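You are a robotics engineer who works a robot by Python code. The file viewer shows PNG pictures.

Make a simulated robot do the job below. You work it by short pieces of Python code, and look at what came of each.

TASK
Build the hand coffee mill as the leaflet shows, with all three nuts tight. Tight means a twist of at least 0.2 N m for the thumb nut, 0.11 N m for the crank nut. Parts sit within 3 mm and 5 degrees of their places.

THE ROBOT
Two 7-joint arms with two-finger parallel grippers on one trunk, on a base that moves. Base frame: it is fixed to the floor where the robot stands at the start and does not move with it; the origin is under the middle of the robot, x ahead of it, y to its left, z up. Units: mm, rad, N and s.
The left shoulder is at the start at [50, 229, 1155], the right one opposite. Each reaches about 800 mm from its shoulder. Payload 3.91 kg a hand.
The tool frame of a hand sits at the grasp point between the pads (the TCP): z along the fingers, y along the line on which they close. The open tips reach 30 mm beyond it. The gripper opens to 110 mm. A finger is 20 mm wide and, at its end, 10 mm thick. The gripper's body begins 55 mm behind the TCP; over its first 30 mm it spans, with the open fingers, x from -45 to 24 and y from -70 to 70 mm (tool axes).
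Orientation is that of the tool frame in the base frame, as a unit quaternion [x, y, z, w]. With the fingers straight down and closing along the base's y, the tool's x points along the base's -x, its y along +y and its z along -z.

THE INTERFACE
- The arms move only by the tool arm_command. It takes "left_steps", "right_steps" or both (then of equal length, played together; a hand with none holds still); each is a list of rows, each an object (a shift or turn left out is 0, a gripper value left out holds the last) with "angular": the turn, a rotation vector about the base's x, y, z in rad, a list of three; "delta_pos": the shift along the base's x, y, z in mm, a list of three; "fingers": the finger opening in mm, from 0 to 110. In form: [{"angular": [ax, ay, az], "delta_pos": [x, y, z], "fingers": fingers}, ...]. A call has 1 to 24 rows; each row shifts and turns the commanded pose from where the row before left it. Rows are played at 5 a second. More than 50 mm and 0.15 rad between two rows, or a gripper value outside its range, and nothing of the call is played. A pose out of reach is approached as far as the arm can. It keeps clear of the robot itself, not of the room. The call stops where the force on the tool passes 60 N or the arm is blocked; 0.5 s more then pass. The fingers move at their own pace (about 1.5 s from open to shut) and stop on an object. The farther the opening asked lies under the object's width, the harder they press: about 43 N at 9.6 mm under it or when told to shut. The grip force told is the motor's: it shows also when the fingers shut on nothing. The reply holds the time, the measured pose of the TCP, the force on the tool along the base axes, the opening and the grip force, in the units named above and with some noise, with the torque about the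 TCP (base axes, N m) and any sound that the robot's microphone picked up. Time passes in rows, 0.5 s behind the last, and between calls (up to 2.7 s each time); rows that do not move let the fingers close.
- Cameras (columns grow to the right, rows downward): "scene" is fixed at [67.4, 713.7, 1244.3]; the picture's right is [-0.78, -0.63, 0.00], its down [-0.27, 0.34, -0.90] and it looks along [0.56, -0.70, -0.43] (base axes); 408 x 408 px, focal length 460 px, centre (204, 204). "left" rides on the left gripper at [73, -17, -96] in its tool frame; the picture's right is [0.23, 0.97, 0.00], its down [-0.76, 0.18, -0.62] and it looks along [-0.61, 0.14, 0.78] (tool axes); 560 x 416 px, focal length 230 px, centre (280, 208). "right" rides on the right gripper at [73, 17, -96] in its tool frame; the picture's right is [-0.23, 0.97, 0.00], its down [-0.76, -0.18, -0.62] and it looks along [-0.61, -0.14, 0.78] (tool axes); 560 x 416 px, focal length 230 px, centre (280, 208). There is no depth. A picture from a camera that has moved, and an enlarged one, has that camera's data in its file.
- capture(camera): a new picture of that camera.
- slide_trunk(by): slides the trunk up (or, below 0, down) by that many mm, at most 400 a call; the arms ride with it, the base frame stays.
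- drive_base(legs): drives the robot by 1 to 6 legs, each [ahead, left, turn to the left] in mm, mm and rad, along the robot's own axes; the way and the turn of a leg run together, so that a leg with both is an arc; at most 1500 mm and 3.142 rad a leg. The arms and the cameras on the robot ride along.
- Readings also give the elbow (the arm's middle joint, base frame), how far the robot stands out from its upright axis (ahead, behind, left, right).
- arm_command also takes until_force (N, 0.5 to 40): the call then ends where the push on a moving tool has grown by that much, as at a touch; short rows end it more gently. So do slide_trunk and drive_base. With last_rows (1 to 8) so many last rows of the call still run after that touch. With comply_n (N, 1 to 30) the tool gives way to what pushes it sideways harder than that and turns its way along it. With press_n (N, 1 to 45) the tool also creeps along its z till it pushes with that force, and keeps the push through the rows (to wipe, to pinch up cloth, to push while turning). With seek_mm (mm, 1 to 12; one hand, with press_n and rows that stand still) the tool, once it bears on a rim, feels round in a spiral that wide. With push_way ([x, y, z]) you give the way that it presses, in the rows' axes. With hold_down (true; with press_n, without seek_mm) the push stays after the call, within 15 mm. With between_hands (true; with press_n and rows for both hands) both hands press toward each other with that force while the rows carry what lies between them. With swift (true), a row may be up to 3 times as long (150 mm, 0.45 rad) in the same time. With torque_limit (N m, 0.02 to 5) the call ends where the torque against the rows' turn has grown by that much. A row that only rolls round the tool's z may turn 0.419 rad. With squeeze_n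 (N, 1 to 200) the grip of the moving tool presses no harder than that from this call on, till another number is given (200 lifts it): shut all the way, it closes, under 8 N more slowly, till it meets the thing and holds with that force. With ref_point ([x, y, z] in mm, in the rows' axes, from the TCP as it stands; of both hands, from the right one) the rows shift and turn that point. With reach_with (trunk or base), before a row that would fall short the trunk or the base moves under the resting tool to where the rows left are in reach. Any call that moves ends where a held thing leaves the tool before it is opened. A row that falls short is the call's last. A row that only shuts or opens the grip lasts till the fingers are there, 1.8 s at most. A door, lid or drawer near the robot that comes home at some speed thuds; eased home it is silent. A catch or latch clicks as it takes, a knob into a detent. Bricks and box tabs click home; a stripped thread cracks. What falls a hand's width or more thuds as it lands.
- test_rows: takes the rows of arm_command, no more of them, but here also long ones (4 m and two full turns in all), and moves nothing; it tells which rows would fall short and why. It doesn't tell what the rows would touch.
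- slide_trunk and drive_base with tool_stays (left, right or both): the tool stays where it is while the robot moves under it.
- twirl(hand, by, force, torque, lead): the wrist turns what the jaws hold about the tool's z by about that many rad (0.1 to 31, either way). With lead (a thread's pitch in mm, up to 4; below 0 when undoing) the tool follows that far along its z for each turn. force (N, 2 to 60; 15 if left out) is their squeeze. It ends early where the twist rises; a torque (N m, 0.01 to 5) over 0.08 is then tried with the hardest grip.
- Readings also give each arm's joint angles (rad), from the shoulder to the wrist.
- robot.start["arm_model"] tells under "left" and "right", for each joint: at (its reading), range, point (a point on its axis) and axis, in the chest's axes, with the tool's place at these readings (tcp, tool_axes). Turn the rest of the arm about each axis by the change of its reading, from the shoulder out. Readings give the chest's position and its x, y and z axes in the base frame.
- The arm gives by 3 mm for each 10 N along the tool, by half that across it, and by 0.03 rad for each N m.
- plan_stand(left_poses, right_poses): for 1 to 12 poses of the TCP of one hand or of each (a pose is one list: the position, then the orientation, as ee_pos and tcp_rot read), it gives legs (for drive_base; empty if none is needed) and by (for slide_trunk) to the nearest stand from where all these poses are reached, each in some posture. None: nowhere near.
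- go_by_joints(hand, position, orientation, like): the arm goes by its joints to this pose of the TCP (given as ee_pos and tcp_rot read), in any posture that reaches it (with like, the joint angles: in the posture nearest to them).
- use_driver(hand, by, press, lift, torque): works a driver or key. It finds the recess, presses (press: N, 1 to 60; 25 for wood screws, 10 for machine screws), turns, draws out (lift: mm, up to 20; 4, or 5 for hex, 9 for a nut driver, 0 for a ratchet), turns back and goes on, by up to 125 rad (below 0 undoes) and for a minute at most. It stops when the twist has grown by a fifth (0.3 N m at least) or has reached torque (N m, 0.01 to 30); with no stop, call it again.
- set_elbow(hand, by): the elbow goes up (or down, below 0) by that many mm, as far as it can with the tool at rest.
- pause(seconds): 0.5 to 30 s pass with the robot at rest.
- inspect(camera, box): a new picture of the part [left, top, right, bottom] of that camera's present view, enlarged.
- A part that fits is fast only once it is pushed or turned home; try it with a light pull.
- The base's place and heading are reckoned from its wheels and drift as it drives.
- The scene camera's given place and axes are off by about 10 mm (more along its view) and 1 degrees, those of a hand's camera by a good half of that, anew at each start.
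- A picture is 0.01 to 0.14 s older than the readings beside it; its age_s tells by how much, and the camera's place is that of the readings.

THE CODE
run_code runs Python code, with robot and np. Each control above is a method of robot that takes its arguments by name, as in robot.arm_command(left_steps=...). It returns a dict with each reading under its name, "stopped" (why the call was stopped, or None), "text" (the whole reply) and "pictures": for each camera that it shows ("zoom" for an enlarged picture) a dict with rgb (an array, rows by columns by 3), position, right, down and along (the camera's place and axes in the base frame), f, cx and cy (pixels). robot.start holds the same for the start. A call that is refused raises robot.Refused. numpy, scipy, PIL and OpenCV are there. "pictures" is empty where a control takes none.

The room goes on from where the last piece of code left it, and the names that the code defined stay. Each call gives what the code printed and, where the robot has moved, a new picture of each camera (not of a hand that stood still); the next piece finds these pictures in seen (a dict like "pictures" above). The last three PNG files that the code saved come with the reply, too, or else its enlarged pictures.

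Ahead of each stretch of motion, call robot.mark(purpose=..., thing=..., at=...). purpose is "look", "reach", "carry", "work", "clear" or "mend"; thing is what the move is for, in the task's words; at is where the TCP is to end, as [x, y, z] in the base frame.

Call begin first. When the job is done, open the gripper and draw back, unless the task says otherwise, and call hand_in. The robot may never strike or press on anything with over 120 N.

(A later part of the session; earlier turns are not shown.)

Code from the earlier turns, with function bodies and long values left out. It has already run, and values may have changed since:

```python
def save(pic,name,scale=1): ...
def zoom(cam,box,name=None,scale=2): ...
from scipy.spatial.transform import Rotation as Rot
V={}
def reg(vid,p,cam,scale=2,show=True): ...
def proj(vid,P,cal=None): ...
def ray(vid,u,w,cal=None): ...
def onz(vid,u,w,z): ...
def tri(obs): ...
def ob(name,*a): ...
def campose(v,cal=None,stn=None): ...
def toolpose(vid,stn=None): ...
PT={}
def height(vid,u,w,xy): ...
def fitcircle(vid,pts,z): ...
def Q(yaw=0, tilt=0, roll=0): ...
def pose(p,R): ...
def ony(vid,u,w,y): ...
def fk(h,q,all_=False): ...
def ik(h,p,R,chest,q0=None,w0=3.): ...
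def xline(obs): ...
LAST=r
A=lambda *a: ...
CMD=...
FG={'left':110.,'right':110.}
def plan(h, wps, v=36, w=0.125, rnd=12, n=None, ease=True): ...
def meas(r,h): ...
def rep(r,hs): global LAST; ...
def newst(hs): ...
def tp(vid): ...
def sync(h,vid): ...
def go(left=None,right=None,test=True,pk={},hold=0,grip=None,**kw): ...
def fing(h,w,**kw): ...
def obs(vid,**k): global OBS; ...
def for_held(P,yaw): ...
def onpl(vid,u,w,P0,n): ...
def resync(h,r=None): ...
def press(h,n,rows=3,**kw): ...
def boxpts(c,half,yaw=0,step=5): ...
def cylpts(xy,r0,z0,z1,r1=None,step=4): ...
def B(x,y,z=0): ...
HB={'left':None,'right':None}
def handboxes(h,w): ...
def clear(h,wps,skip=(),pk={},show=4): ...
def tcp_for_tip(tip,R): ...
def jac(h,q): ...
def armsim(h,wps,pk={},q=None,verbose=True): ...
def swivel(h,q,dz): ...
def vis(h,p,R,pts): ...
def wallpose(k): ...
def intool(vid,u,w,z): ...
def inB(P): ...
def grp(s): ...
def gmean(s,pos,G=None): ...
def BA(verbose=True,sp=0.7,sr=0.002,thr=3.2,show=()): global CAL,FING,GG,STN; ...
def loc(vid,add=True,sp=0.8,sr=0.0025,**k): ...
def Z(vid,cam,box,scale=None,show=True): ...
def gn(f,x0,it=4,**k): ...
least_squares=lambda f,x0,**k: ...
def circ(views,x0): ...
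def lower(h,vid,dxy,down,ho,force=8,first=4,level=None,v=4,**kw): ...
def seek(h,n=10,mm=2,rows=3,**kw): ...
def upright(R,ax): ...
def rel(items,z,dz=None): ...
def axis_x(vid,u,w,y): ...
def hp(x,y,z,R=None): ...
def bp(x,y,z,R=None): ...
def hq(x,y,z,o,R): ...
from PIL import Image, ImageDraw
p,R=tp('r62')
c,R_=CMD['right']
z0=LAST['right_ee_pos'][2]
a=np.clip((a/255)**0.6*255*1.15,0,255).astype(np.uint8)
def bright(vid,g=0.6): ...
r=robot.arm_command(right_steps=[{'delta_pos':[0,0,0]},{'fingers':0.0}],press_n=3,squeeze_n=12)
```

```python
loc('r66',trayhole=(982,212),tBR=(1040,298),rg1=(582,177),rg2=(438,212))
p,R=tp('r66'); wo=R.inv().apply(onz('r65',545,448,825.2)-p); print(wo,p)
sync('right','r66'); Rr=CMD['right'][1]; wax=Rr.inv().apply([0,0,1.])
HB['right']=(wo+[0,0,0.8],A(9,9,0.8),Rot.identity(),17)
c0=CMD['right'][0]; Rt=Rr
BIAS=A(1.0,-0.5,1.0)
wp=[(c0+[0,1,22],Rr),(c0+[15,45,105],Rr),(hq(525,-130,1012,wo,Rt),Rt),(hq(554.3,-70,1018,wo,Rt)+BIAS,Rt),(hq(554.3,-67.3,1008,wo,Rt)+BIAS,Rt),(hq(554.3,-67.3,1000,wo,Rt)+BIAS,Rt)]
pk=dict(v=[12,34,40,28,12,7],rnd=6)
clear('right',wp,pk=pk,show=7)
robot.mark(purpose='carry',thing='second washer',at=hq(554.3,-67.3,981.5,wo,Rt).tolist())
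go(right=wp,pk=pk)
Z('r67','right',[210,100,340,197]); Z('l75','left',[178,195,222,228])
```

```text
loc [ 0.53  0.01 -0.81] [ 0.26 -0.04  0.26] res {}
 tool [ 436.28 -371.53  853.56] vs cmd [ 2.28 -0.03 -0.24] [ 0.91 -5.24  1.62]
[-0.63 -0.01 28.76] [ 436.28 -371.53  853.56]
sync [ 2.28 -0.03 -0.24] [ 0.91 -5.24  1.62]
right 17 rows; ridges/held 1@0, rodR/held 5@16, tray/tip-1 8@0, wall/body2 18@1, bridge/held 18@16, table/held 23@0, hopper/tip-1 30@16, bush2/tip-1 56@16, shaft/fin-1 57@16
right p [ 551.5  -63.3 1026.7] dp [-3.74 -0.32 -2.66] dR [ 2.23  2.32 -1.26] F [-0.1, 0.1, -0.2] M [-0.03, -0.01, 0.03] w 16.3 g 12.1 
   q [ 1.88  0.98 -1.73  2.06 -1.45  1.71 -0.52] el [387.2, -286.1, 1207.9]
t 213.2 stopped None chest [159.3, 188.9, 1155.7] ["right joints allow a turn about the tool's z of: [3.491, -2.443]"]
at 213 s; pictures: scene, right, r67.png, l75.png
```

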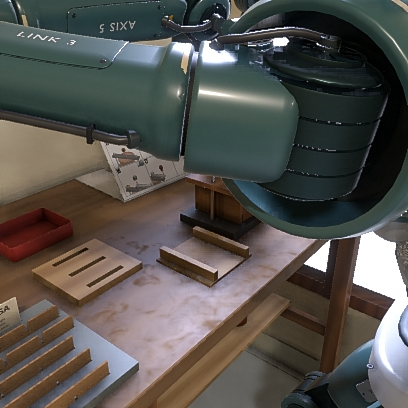

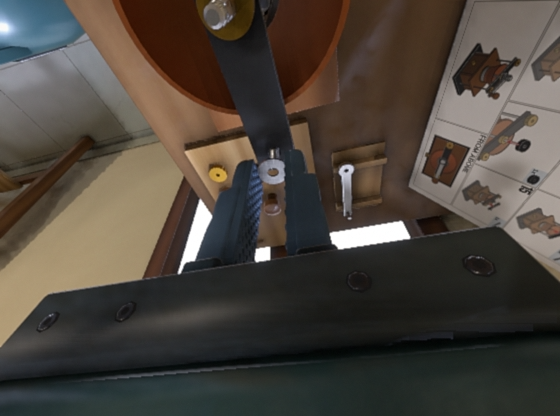

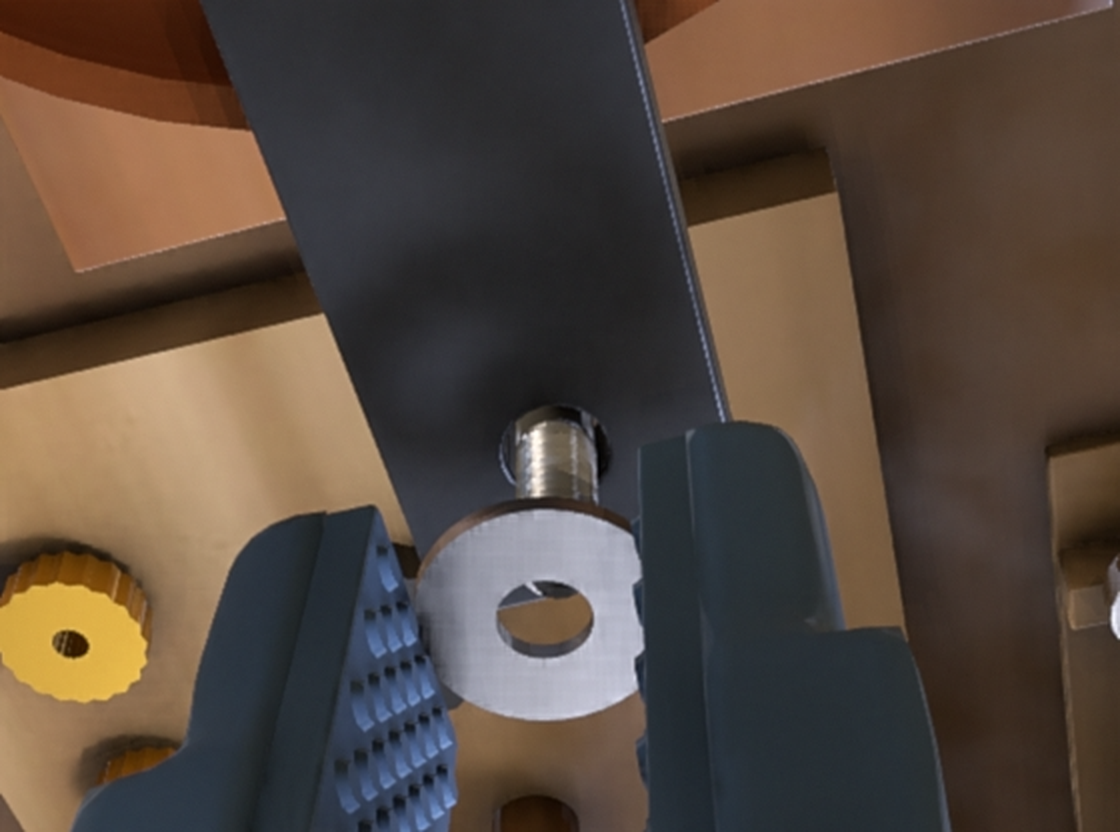

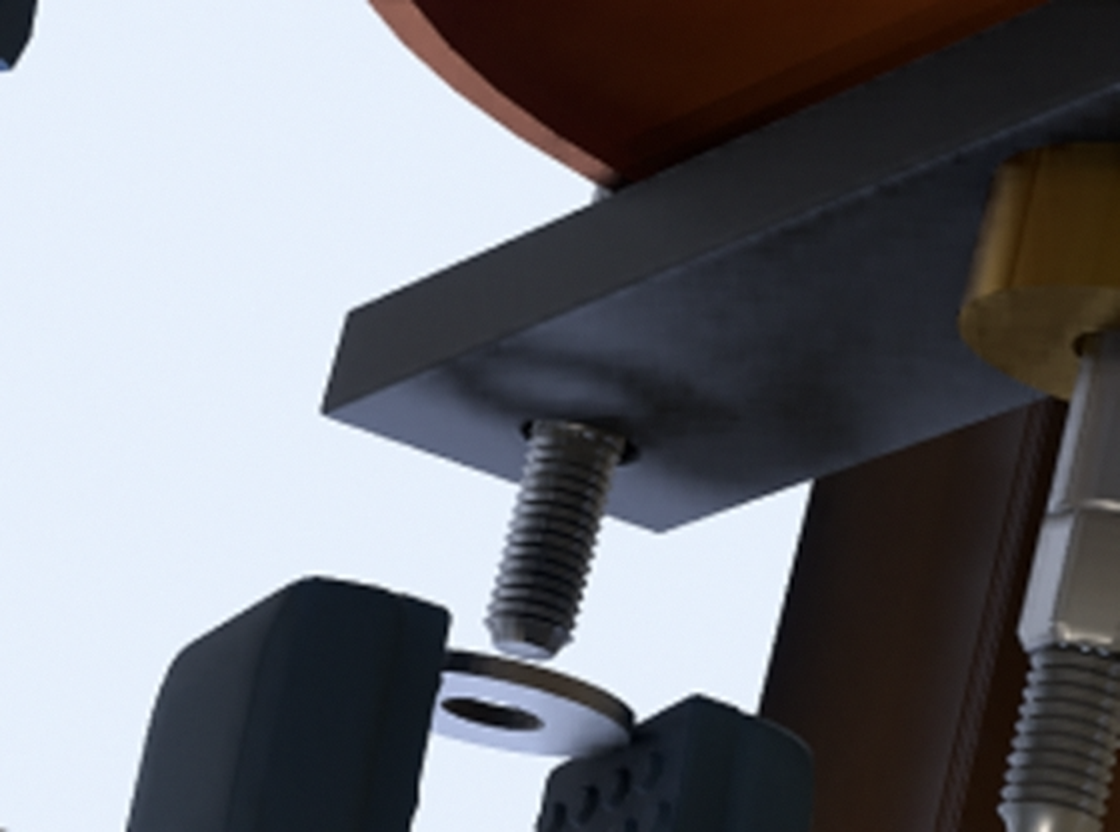

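```python
loc('r67',rodRtop=(559,574),uFR=(77,271),uBR=(1112,9),nutA=(70,643),tBL=(837,191))
d=rel([('r67',(559,574),(545,619)),('l75',(524,650),(492,714))],994.6)
p,R=tp('r67'); print(p+R.apply(wo),R.apply(wax))
```

```text
loc [0.02 0.01 1.07] [-0.64  0.61  1.96] res {}
 tool [ 553.64  -61.04 1029.51] vs cmd [-1.6   1.94  0.16] [-2.37  3.92  0.72]
rel [-1.07  0.06  4.88] res [ 0.01 -0.01 -0.01  0.  ] targets [array([554.36, -67.2 , 994.6 ]), array([551.84, -66.59, 994.6 ])]
[ 553.59  -65.93 1001.17] [0. 0. 1.]
at 213 s; pictures: none, as the robot has not moved
```

```python
sync('right','r67'); c,R_=CMD['right']; z0=LAST['right_ee_pos'][2]
r=go(right=[(c+[0.9,0,-1.5],None),(c+[0.9,0,-7],None),(c+[0.9,0,-18.3],None)],pk=dict(v=[0.9,1.6,3],rnd=0),until_force=4)
print('sank',z0-r['right_ee_pos'][2])
if r['stopped']: resync('right')
Z('r68','right',[210,100,340,197]); Z('l76','left',[178,195,222,228])
```

```text
sync [-1.6   1.94  0.16] [-2.37  3.92  0.72]
right p [ 553.9  -63.9 1023.8] dp [-0.64 -2.86 12.59] dR [ 6.01 -3.01 -1.88] F [-0.7, -0.1, 0.1] M [-0.02, 0.03, -0.02] w 16.4 g 12.7 
   q [ 1.87  0.99 -1.73  2.06 -1.46  1.7  -0.52] el [389.3, -289.2, 1207.4]
t 215.1 stopped stopped in row 7 (right hand): the force on the tool changed by as much as was asked; the commanded pose now lies on the row's line, as far along as the tool got chest [159.3, 188.9, 1155.6] ["right joints allow a turn about the tool's z of: [3.491, -2.443]", "stopped in row 7 (right hand): the force on the tool changed by as much as was asked; the commanded pose now lies on the row's line, as far along as the tool got"]
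sank 2.900000000000091
at 215 s; pictures: scene, right, r68.png, l76.png
```

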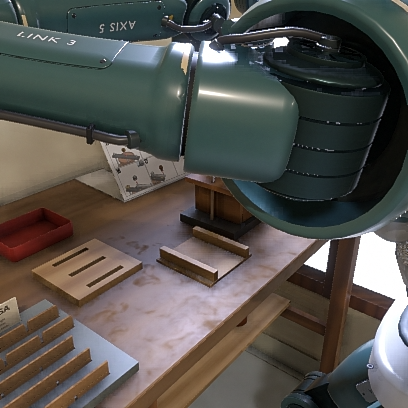

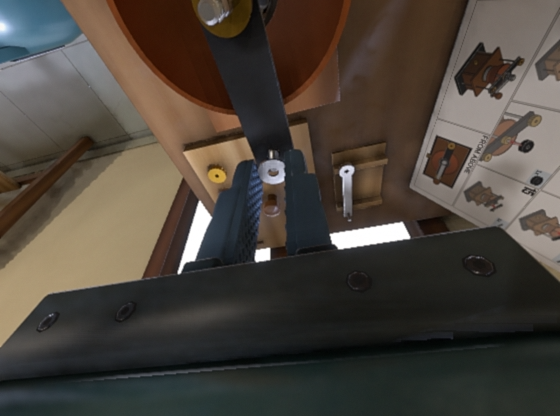

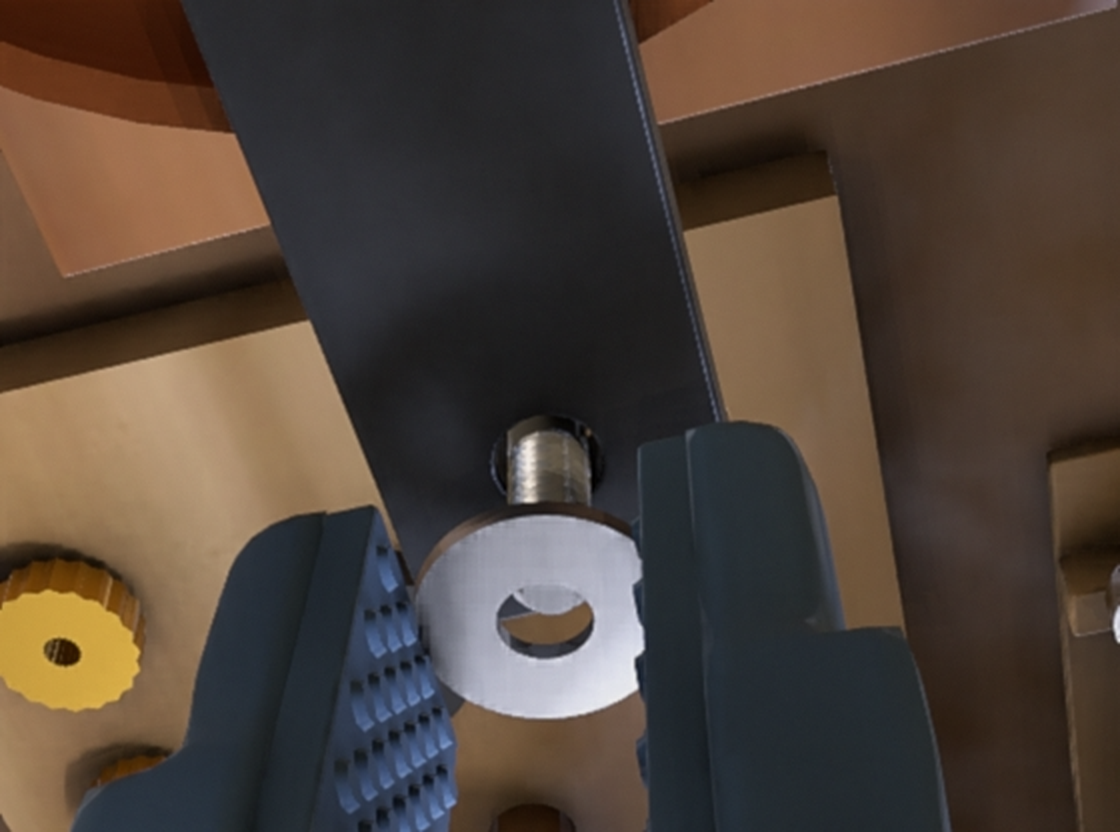

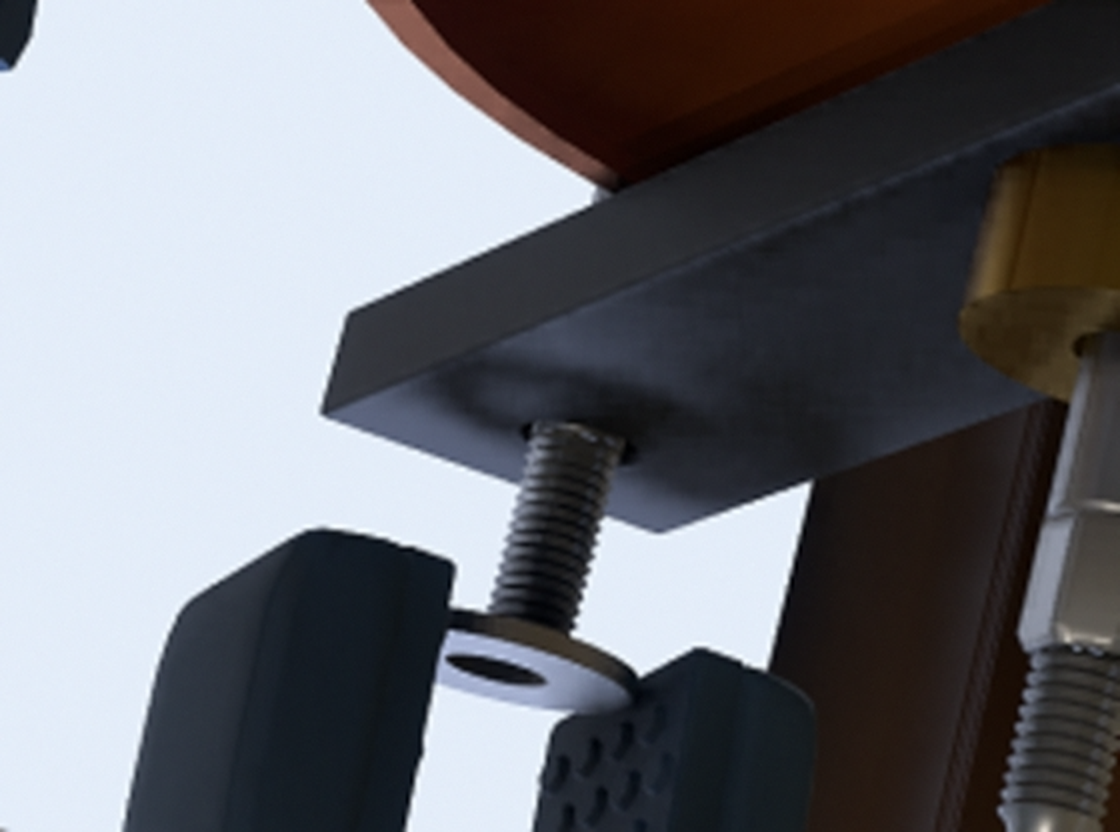

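```python
loc('r68',rodRtop=(550,590),uFR=(64,276),uBR=(1116,8),nutA=(62,651),tBL=(837,194))
d=rel([('r68',(550,590),(546,622)),('l76',(524,650),(496,668))],994.6)
```

```text
loc [0.33 0.92 0.94] [-1.56  0.52  0.29] res {}
 tool [ 553.9   -62.83 1025.59] vs cmd [-0.    1.07  1.79] [ 1.   -0.06 -0.7 ]
rel [-0.77 -1.7   1.25] res [-0.46  0.63  0.68 -0.22] targets [array([554.34, -67.27, 994.6 ]), array([551.72, -66.51, 994.6 ])]
at 215 s; pictures: none, as the robot has not moved
```

```python
c,R_=CMD['right']; z0=LAST['right_ee_pos'][2]
r=go(right=[(c+[0.6,1.55,0.5],None),(c+[0.6,1.55,-4],None),(c+[0.6,1.55,-14.3],None)],pk=dict(v=[0.9,1.6,3],rnd=0),until_force=4)
print('sank',z0-r['right_ee_pos'][2])
if r['stopped']: resync('right')
Z('r69','right',[210,100,340,197]); Z('l77','left',[178,195,222,228])
```

```text
right p [ 554.3  -61.9 1012.5] dp [-0.2   0.45  3.  ] dR [ 4.6  -1.6  -1.99] F [-1.2, -0.8, 1.2] M [-0.03, 0.04, -0.01] w 16.4 g 12.3 
   q [ 1.84  0.98 -1.74  2.06 -1.48  1.68 -0.51] el [390.3, -288.0, 1200.3]
t 217.3 stopped None chest [159.2, 188.8, 1155.7] ["right joints allow a turn about the tool's z of: [3.491, -2.443]"]
sank 11.299999999999955
at 217 s; pictures: scene, right, r69.png, l77.png
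```

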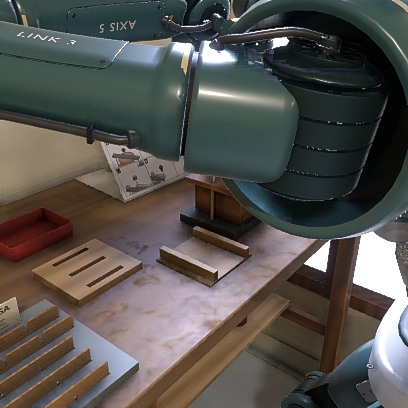

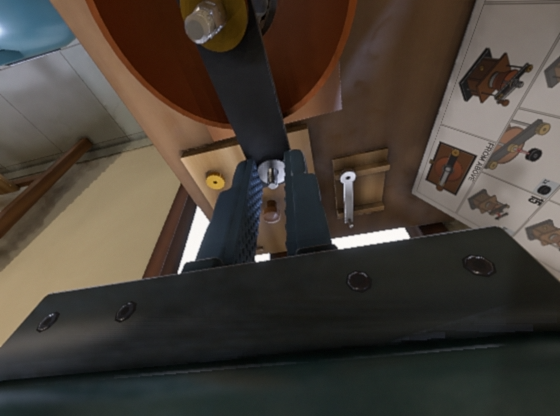

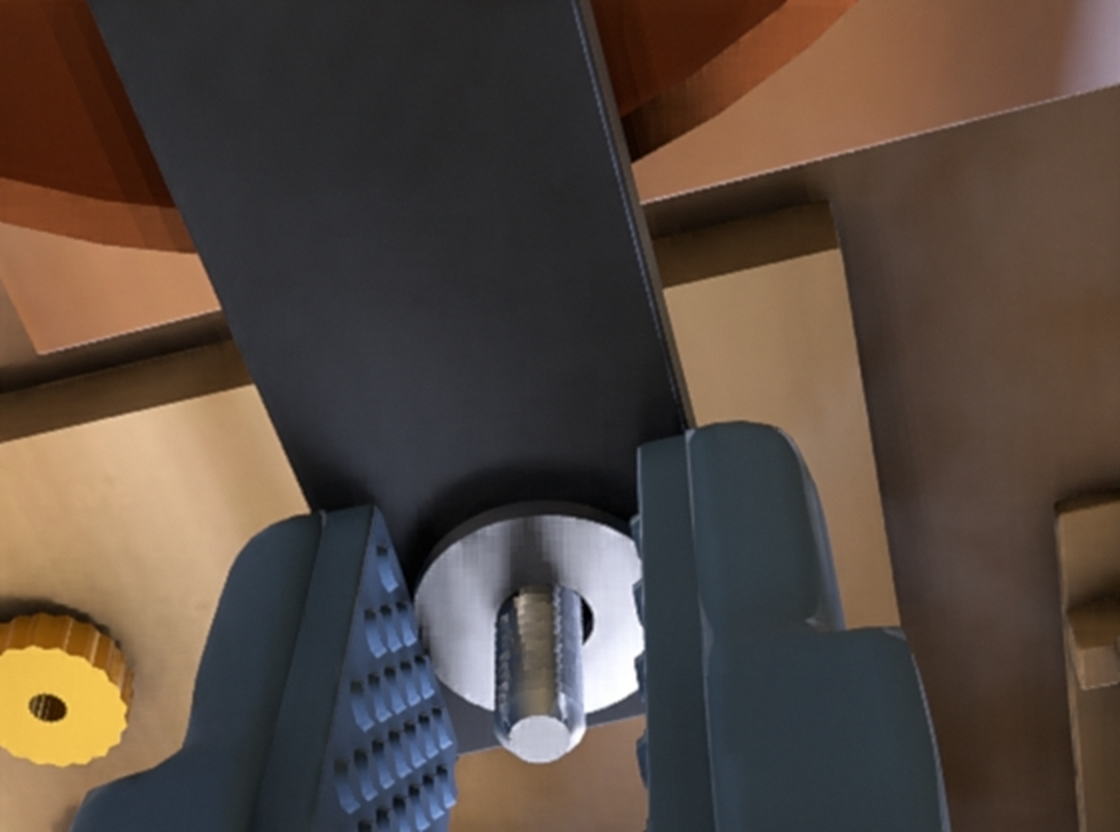

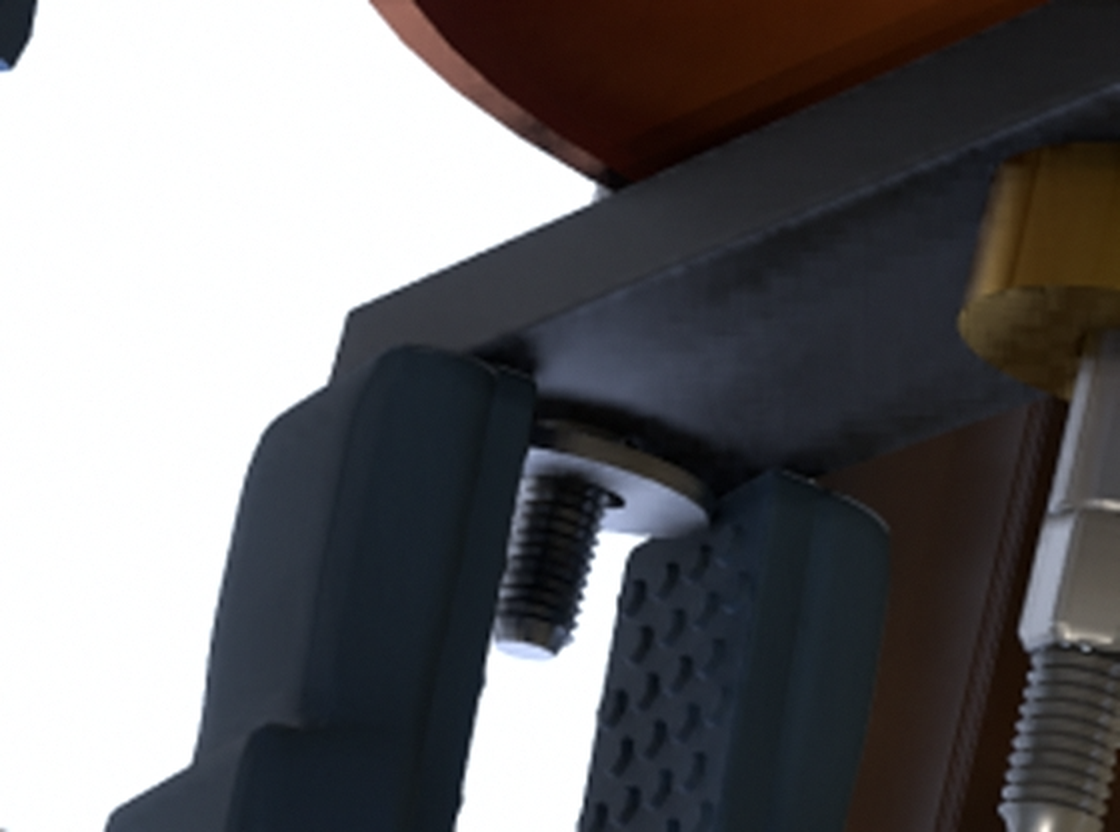

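```python
loc('r69',rodRtop=(541,738),uFR=(39,353),nutA=(48,707),tBL=(841,248)); sync('right','r69'); HB['right']=None
c0=CMD['right'][0]
Rn=Q(-90,0)
ph=A(439.7,-179.9,815.6+10+30)
wp=[(c0+[0,0,22],None),(c0+[-18,-22,30],None),(A(455,-165,960),Rn,42),(ph+[0,0,30],Rn),(ph,Rn)]
pk=dict(v=[14,24,40,30,12],rnd=8)
robot.mark(purpose='clear',thing='second washer',at=(c0+[0,0,22]).tolist())
fing('right',25)
clear('right',wp,pk=pk,show=7)
robot.mark(purpose='reach',thing='first thumb nut',at=(ph-[0,0,8]).tolist())
go(right=wp,pk=pk)
Z('r70','right',[130,80,430,303]); Z('l78','left',[180,165,280,239])
```

```text
loc [0.55 0.18 0.88] [ 0.82  1.38 -0.42] res {}
 tool [ 554.89  -61.85 1011.42] vs cmd [0.39 0.5  1.92] [1.4  1.12 0.02]
sync [0.39 0.5  1.92] [1.4  1.12 0.02]
right p [ 554.3  -61.7 1012.5] dp [-0.59  0.15  1.08] dR [ 3.2  -2.71 -2.01] F [0.0, 0.3, -0.9] M [-0.02, -0.02, -0.02] w 24.8 g 0.1 
   q [ 1.84  0.98 -1.74  2.06 -1.48  1.68 -0.51] el [390.3, -288.0, 1200.3]
t 217.9 stopped None chest [159.3, 188.9, 1155.7] ["right joints allow a turn about the tool's z of: [3.491, -2.443]"]
right 14 rows; bridge/tip-1 2@0, nuts/tip1 7@13, rodR/tip-1 10@0, tray/tip1 10@13, hopper/tip-1 16@0, table/tip-1 25@13, top/cam 41@13, bush2/fin-1 53@0, shaft/fin-1 54@0
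right p [ 438.1 -179.5  855.1] dp [-1.6  0.4 -0.5] dR [ 1.41  1.41 -2.83] F [0.0, 0.4, 0.1] M [0.03, 0.02, -0.03] w 41.7 g 0.0 
   q [ 1.5   1.62 -1.94  2.28 -1.86  1.24 -0.86] el [211.3, -350.1, 1149.1]
t 221.0 stopped None chest [159.3, 188.9, 1155.7] ["right joints allow a turn about the tool's z of: [3.84, -2.094]"]
at 221 s; pictures: scene, right, r70.png, l78.png
```

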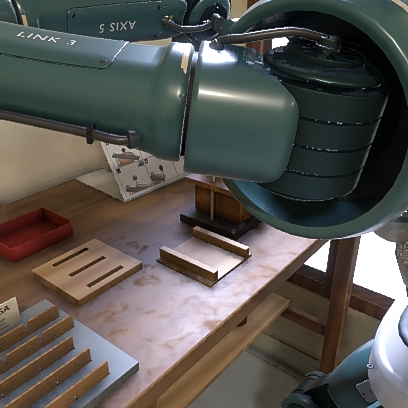

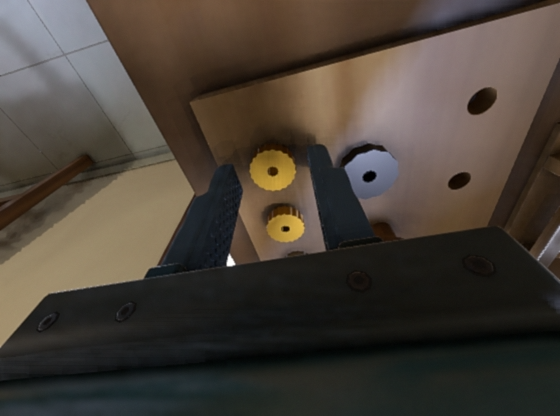

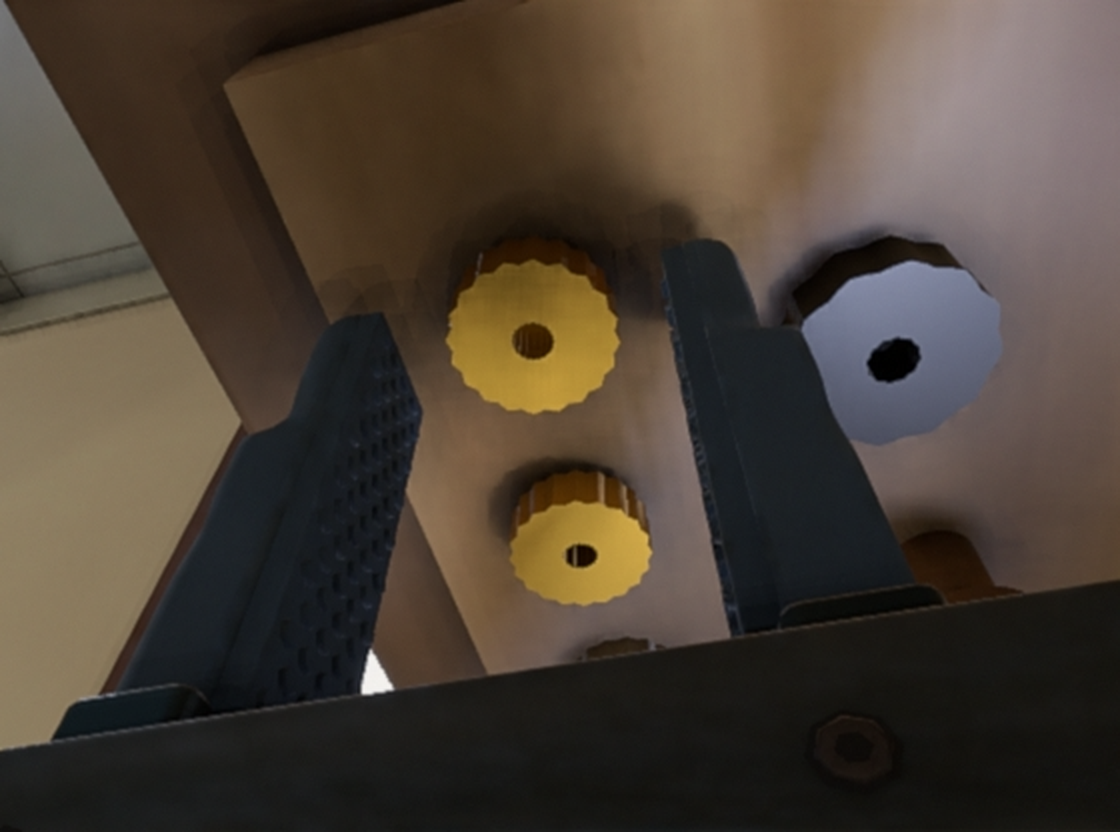

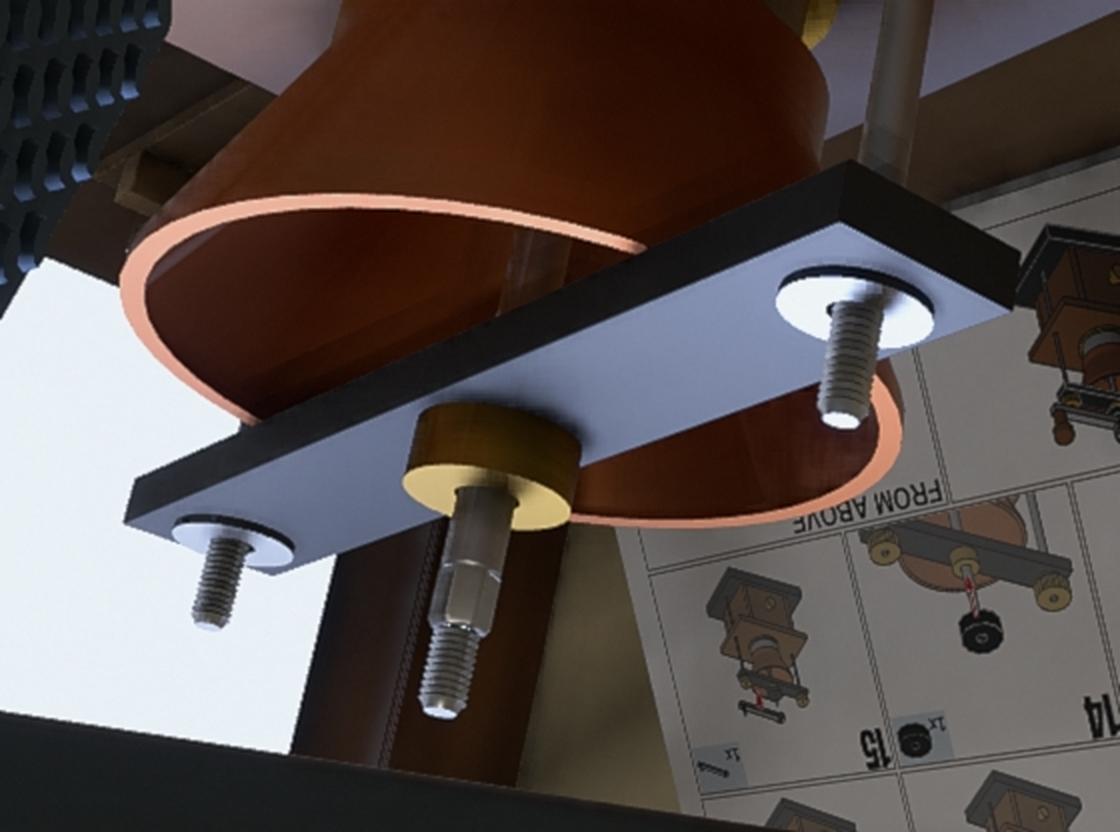

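```python
Z('r71','right',[0,0,560,416],show=False)
PT['holeB']=A(554.9,-221.0,815.6); PT['holeA'][2]=815.6
print(proj('r71',PT['holeA']),proj('r71',PT['holeB']))
obs('r71',holeA=(965,203),holeB=(919,362))
loc('r70',nutA=(533,341),nutB=(581,556),wheel=(894,360),tFL=(222,85))
p,R=tp('r70'); print('tip',p+R.apply([0,0,30]),'nut in tool',R.inv().apply(onz('r70',533,341,828.1)-p), R.apply([0,0,1]))
print(fitcircle('r70',[(446,341),(459,292),(484,273),(530,260),(580,272),(608,297),(620,343),(603,385),(563,408),(517,411),(477,395),(452,363)],828.1),fitcircle('r70',[(513,341),(533,323),(553,341),(533,359)],828.1))
```

```text
[964.68 197.95] [919.56 357.72]
loc [ 0.67  0.67 -1.09] [ 0.51 -0.61 -1.17] res {}
 tool [ 439.82 -180.43  855.57] vs cmd [ 0.12 -0.53 -0.03] [ 1.39  3.43 -1.8 ]
tip [ 439.72 -180.39  825.57] nut in tool [ 0.67  0.07 27.47] [-0.  0. -1.]
(array([ 439.82, -179.73]), np.float64(13.425193183077456), np.float64(0.2161708504493589)) (array([ 439.79, -179.77]), np.float64(3.1183104662006214), np.float64(0.02821158527387757))
at 221 s; pictures: 490_zoom.png
```

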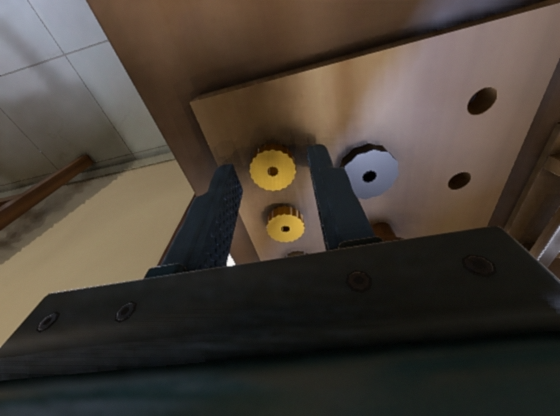

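```python
sync('right','r70'); c0=CMD['right'][0]
go(right=[(c0+[0,0.6,-7.8],Q(-90,0),34)],pk=dict(v=4))
Z('r72','right',[130,80,430,303]); Z('r73','right',[0,0,560,416],show=False)
```

```text
sync [ 0.12 -0.53 -0.03] [ 1.39  3.43 -1.8 ]
right p [ 438.3 -179.4  847.9] dp [-1.52  0.43  0.13] dR [ 4.24 -1.41 -2.83] F [-0.4, 0.7, 0.3] M [-0.01, 0.04, 0.01] w 36.2 g 0.0 
   q [ 1.48  1.61 -1.95  2.27 -1.88  1.21 -0.85] el [214.0, -351.7, 1146.3]
t 222.5 stopped None chest [159.3, 188.9, 1155.7] ["right joints allow a turn about the tool's z of: [3.84, -2.094]"]
at 222 s; pictures: scene, right, r72.png
```

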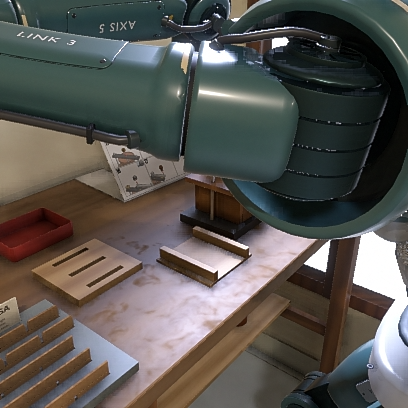

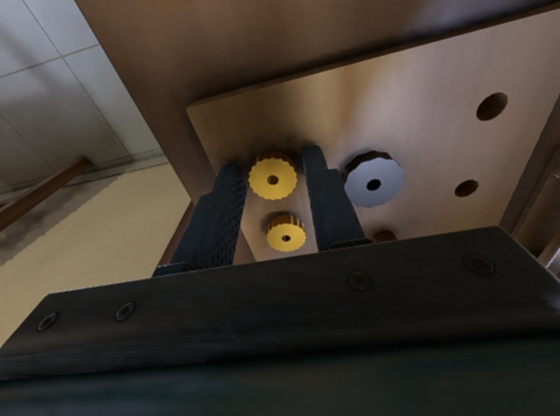

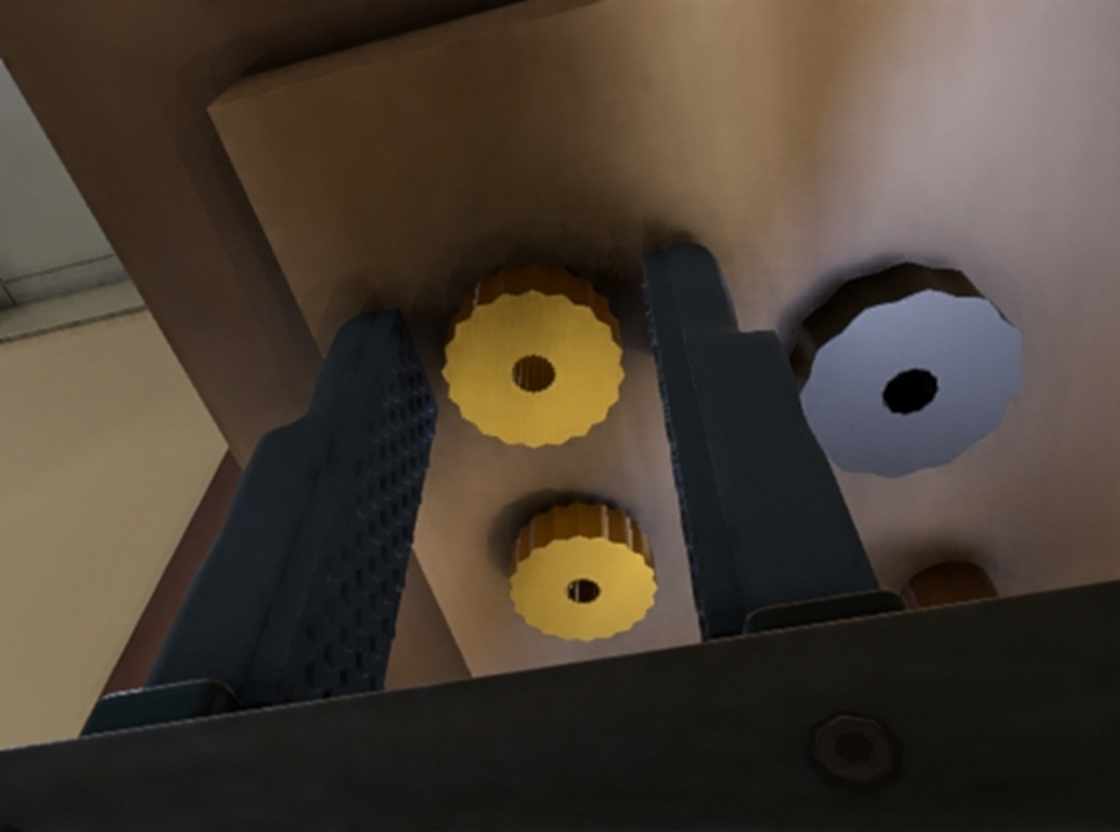

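```python
obs('r73',holeA=(984,213),holeB=(932,377))
loc('r72',nutA=(534,373),nutB=(583,591),wheel=(910,391),tFL=(207,107))
p,R=tp('r72'); no=R.inv().apply(onz('r72',534,373,828.1)-p); print('tip',p+R.apply([0,0,30]),'nut in tool',no, R.apply([0,0,1]))
if abs(no[0])<0.6:
    sync('right','r72')
    fing('right',10,squeeze_n=30)
    Z('r74','right',[210,120,340,217])
```

```text
loc [ 0.07 -0.14 -0.22] [-0.74 -0.12 -0.49] res {}
 tool [ 439.59 -179.58  847.51] vs cmd [-0.23  0.25 -0.25] [ 3.07 -2.7  -1.95]
tip [ 439.67 -179.48  817.51] nut in tool [-0.22  0.2  19.41] [ 0.  0. -1.]
sync [-0.23  0.25 -0.25] [ 3.07 -2.7  -1.95]
right p [ 438.3 -179.4  847.8] dp [-1.29  0.18  0.29] dR [ 1.17  1.28 -0.88] F [-0.1, -0.4, 0.2] M [-0.01, 0.0, -0.04] w 25.6 g 29.2 
   q [ 1.48  1.61 -1.95  2.27 -1.88  1.21 -0.85] el [214.0, -351.7, 1146.3]
t 223.2 stopped None chest [159.3, 188.9, 1155.7] ["right joints allow a turn about the tool's z of: [3.84, -2.094]"]
at 223 s; pictures: scene, right, r74.png
```

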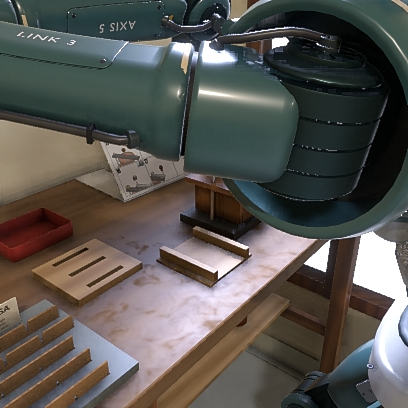

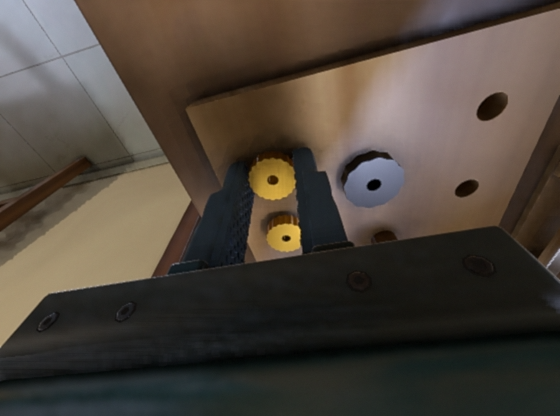

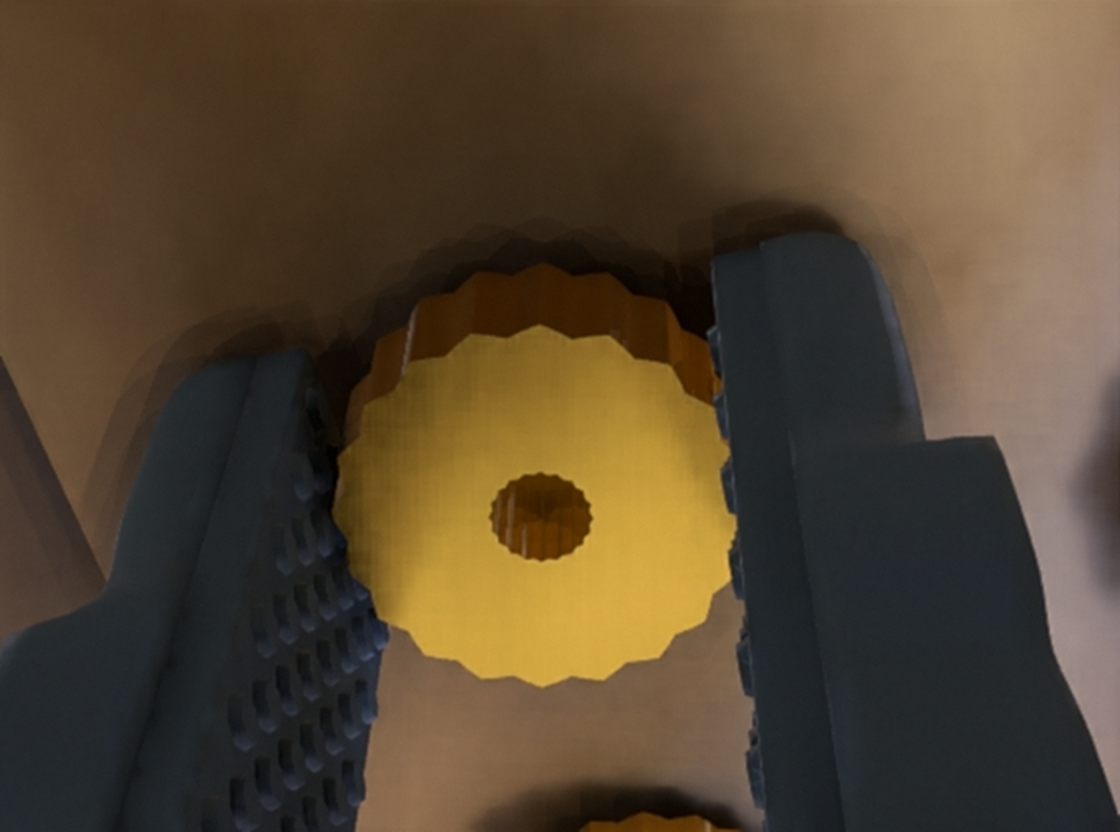

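```python
no=intool('r74',541,517,19.41); print(no)
Rr=CMD['right'][1]; Rt=Q(-90,0)
HB['right']=(no+[0,0,6.2],A(13,13,6.2),Rot.identity(),26)
c0=CMD['right'][0]
BIAS=A(0.5,0,0.5)
wp=[(c0+[0,0,22],Rr),(c0+[12,10,120],Rt),(hq(525,-90,1028,no,Rt),Rt),(hq(554.3,-67.3,1030,no,Rt)+BIAS,Rt),(hq(554.3,-67.3,1021,no,Rt)+BIAS,Rt),(hq(554.3,-67.3,1012,no,Rt)+BIAS,Rt)]
pk=dict(v=[12,34,36,20,10,6],rnd=6)
clear('right',wp,pk=pk,show=7)
robot.mark(purpose='carry',thing='first thumb nut',at=hq(554.3,-67.3,1006,no,Rt).tolist())
go(right=wp,pk=pk,hold=2)
Z('r75','right',[210,100,340,197]); Z('l79','left',[178,195,222,228])
```

```text
[-0.39  0.02 19.41]
right 15 rows; nuts/tip1 0@0, tray/held 1@0, rodR/held 6@14, table/held 16@0, bridge/held 20@14, hopper/held 30@14, top/cam 35@0, wallR/cam 52@0, bush2/held 53@14
right p [ 553.6  -67.3 1031. ] dp [-1.18 -0.39 -0.91] dR [-2.83 -5.66 -0.  ] F [-0.4, -0.8, -0.6] M [0.02, 0.0, -0.02] w 25.6 g 28.8 
   q [ 1.87  1.07 -1.69  2.05 -1.39  1.63 -0.6 ] el [366.5, -304.1, 1195.8]
t 226.7 stopped None chest [159.4, 188.9, 1155.4] ["right joints allow a turn about the tool's z of: [3.665, -2.269]"]
at 227 s; pictures: scene, right, r75.png, l79.png
```

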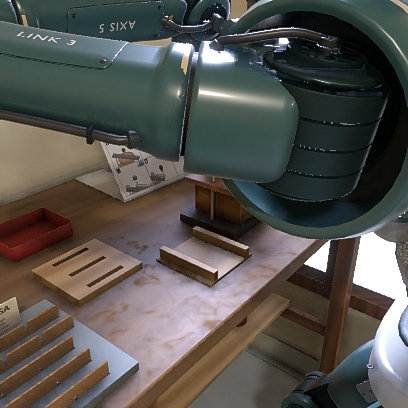

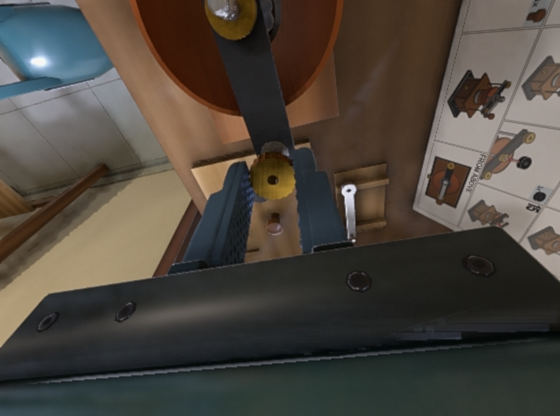

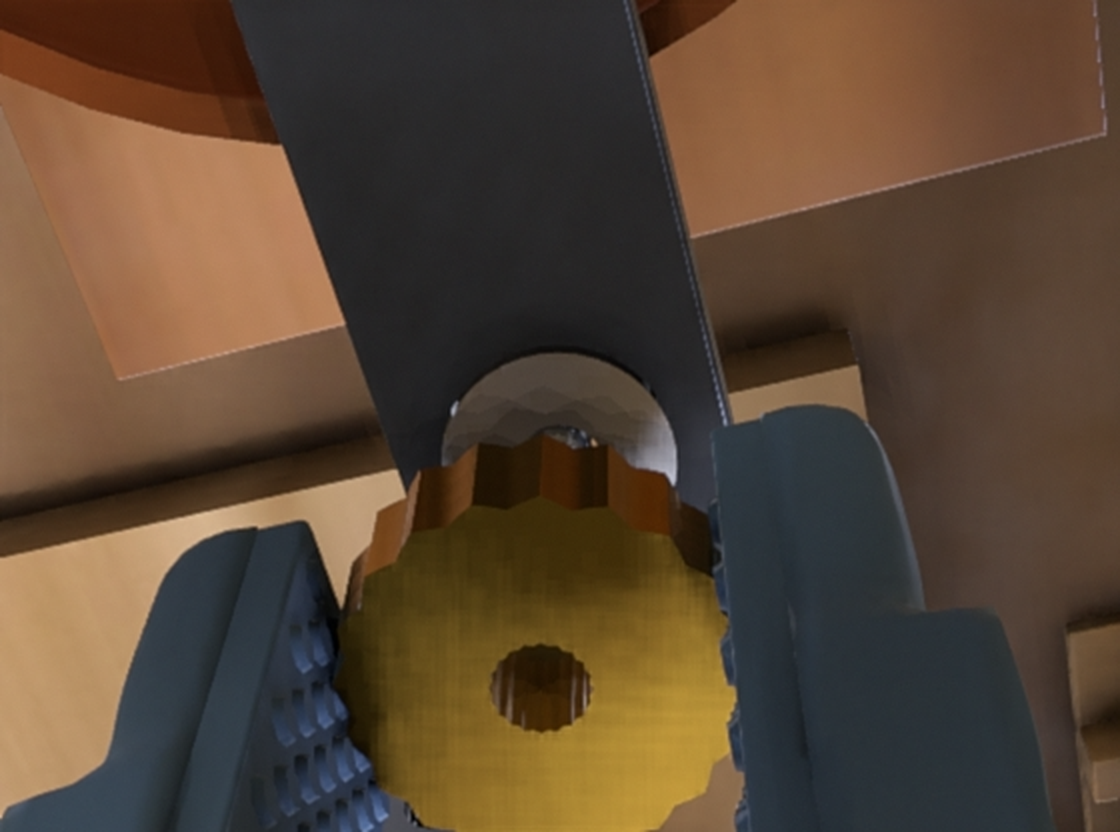

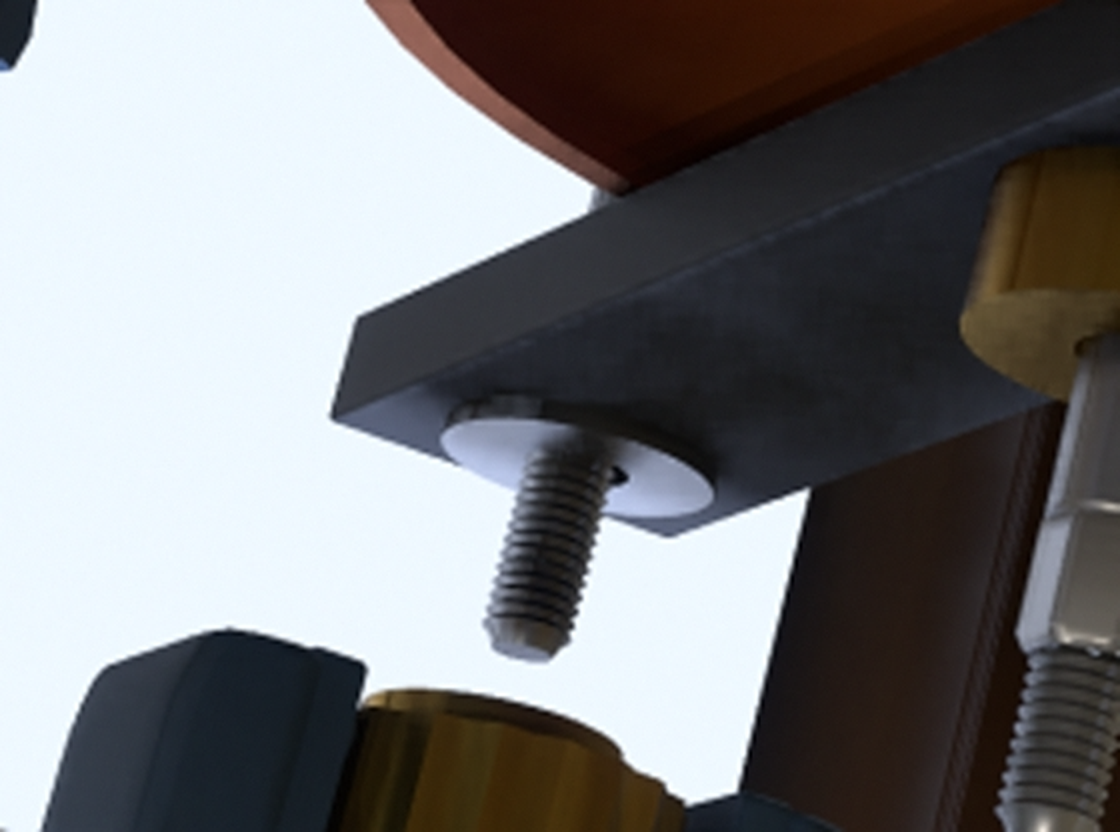

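```python
Z('r76','right',[90,0,440,260])
print([ (n,proj('r76',PT[n])) for n in ['crankH','pinTop','tFL']])
loc('r75',uFR=(118,379),uBR=(1105,134),tBL=(858,365))
p,R=tp('r75'); nt=p+R.apply(no); nb=p+R.apply(no+[0,0,12.5]); print('top',nt,'bottom',nb,R.apply([0,0,1]))
print('washer',fitcircle('r75',[(443,455),(455,410),(500,368),(555,352),(610,364),(655,400),(677,470)],981.2))
print('left: rod pred',proj('l79',PT['rodRtop']),'nut bottom pred',proj('l79',nb))
print(fitcircle('l79',[(363,703),(385,690),(430,688),(500,698),(560,717),(605,741),(622,762)],nb[2]))
def lmiss(vid,uv,P,ref_uv,ref_P):
    uv=np.array(uv,float)+proj(vid,ref_P)-np.array(ref_uv,float); c,d=ray(vid,*uv); e=P-c; return (c+d*(e@d)/(d@d))-P
print('left miss',lmiss('l79',(492,732),nb,(524,652),PT['rodRtop']))
```

```text
[('crankH', array([827.83, 609.5 ])), ('pinTop', array([843.3 , 770.45])), ('tFL', array([322.95, 541.05]))]
loc [0.77 0.36 1.28] [ 0.78  1.89 -0.72] res {}
 tool [ 554.31  -66.38 1033.56] vs cmd [-0.47  0.53  1.65] [-2.85 -1.49 -0.22]
top [ 554.35  -66.82 1014.15] bottom [ 554.37  -66.86 1001.65] [ 0. -0. -1.]
washer (array([555.02, -67.09]), np.float64(9.074795239846797), np.float64(0.05579294834423898))
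left: rod pred [552.63 662.44] nut bottom pred [530.44 762.06]
(array([549.23, -62.65]), np.float64(8.22743881075817), np.float64(0.39536950865025755))
left miss [-0.95 -0.11 -1.1 ]
at 227 s; pictures: r76.png
```

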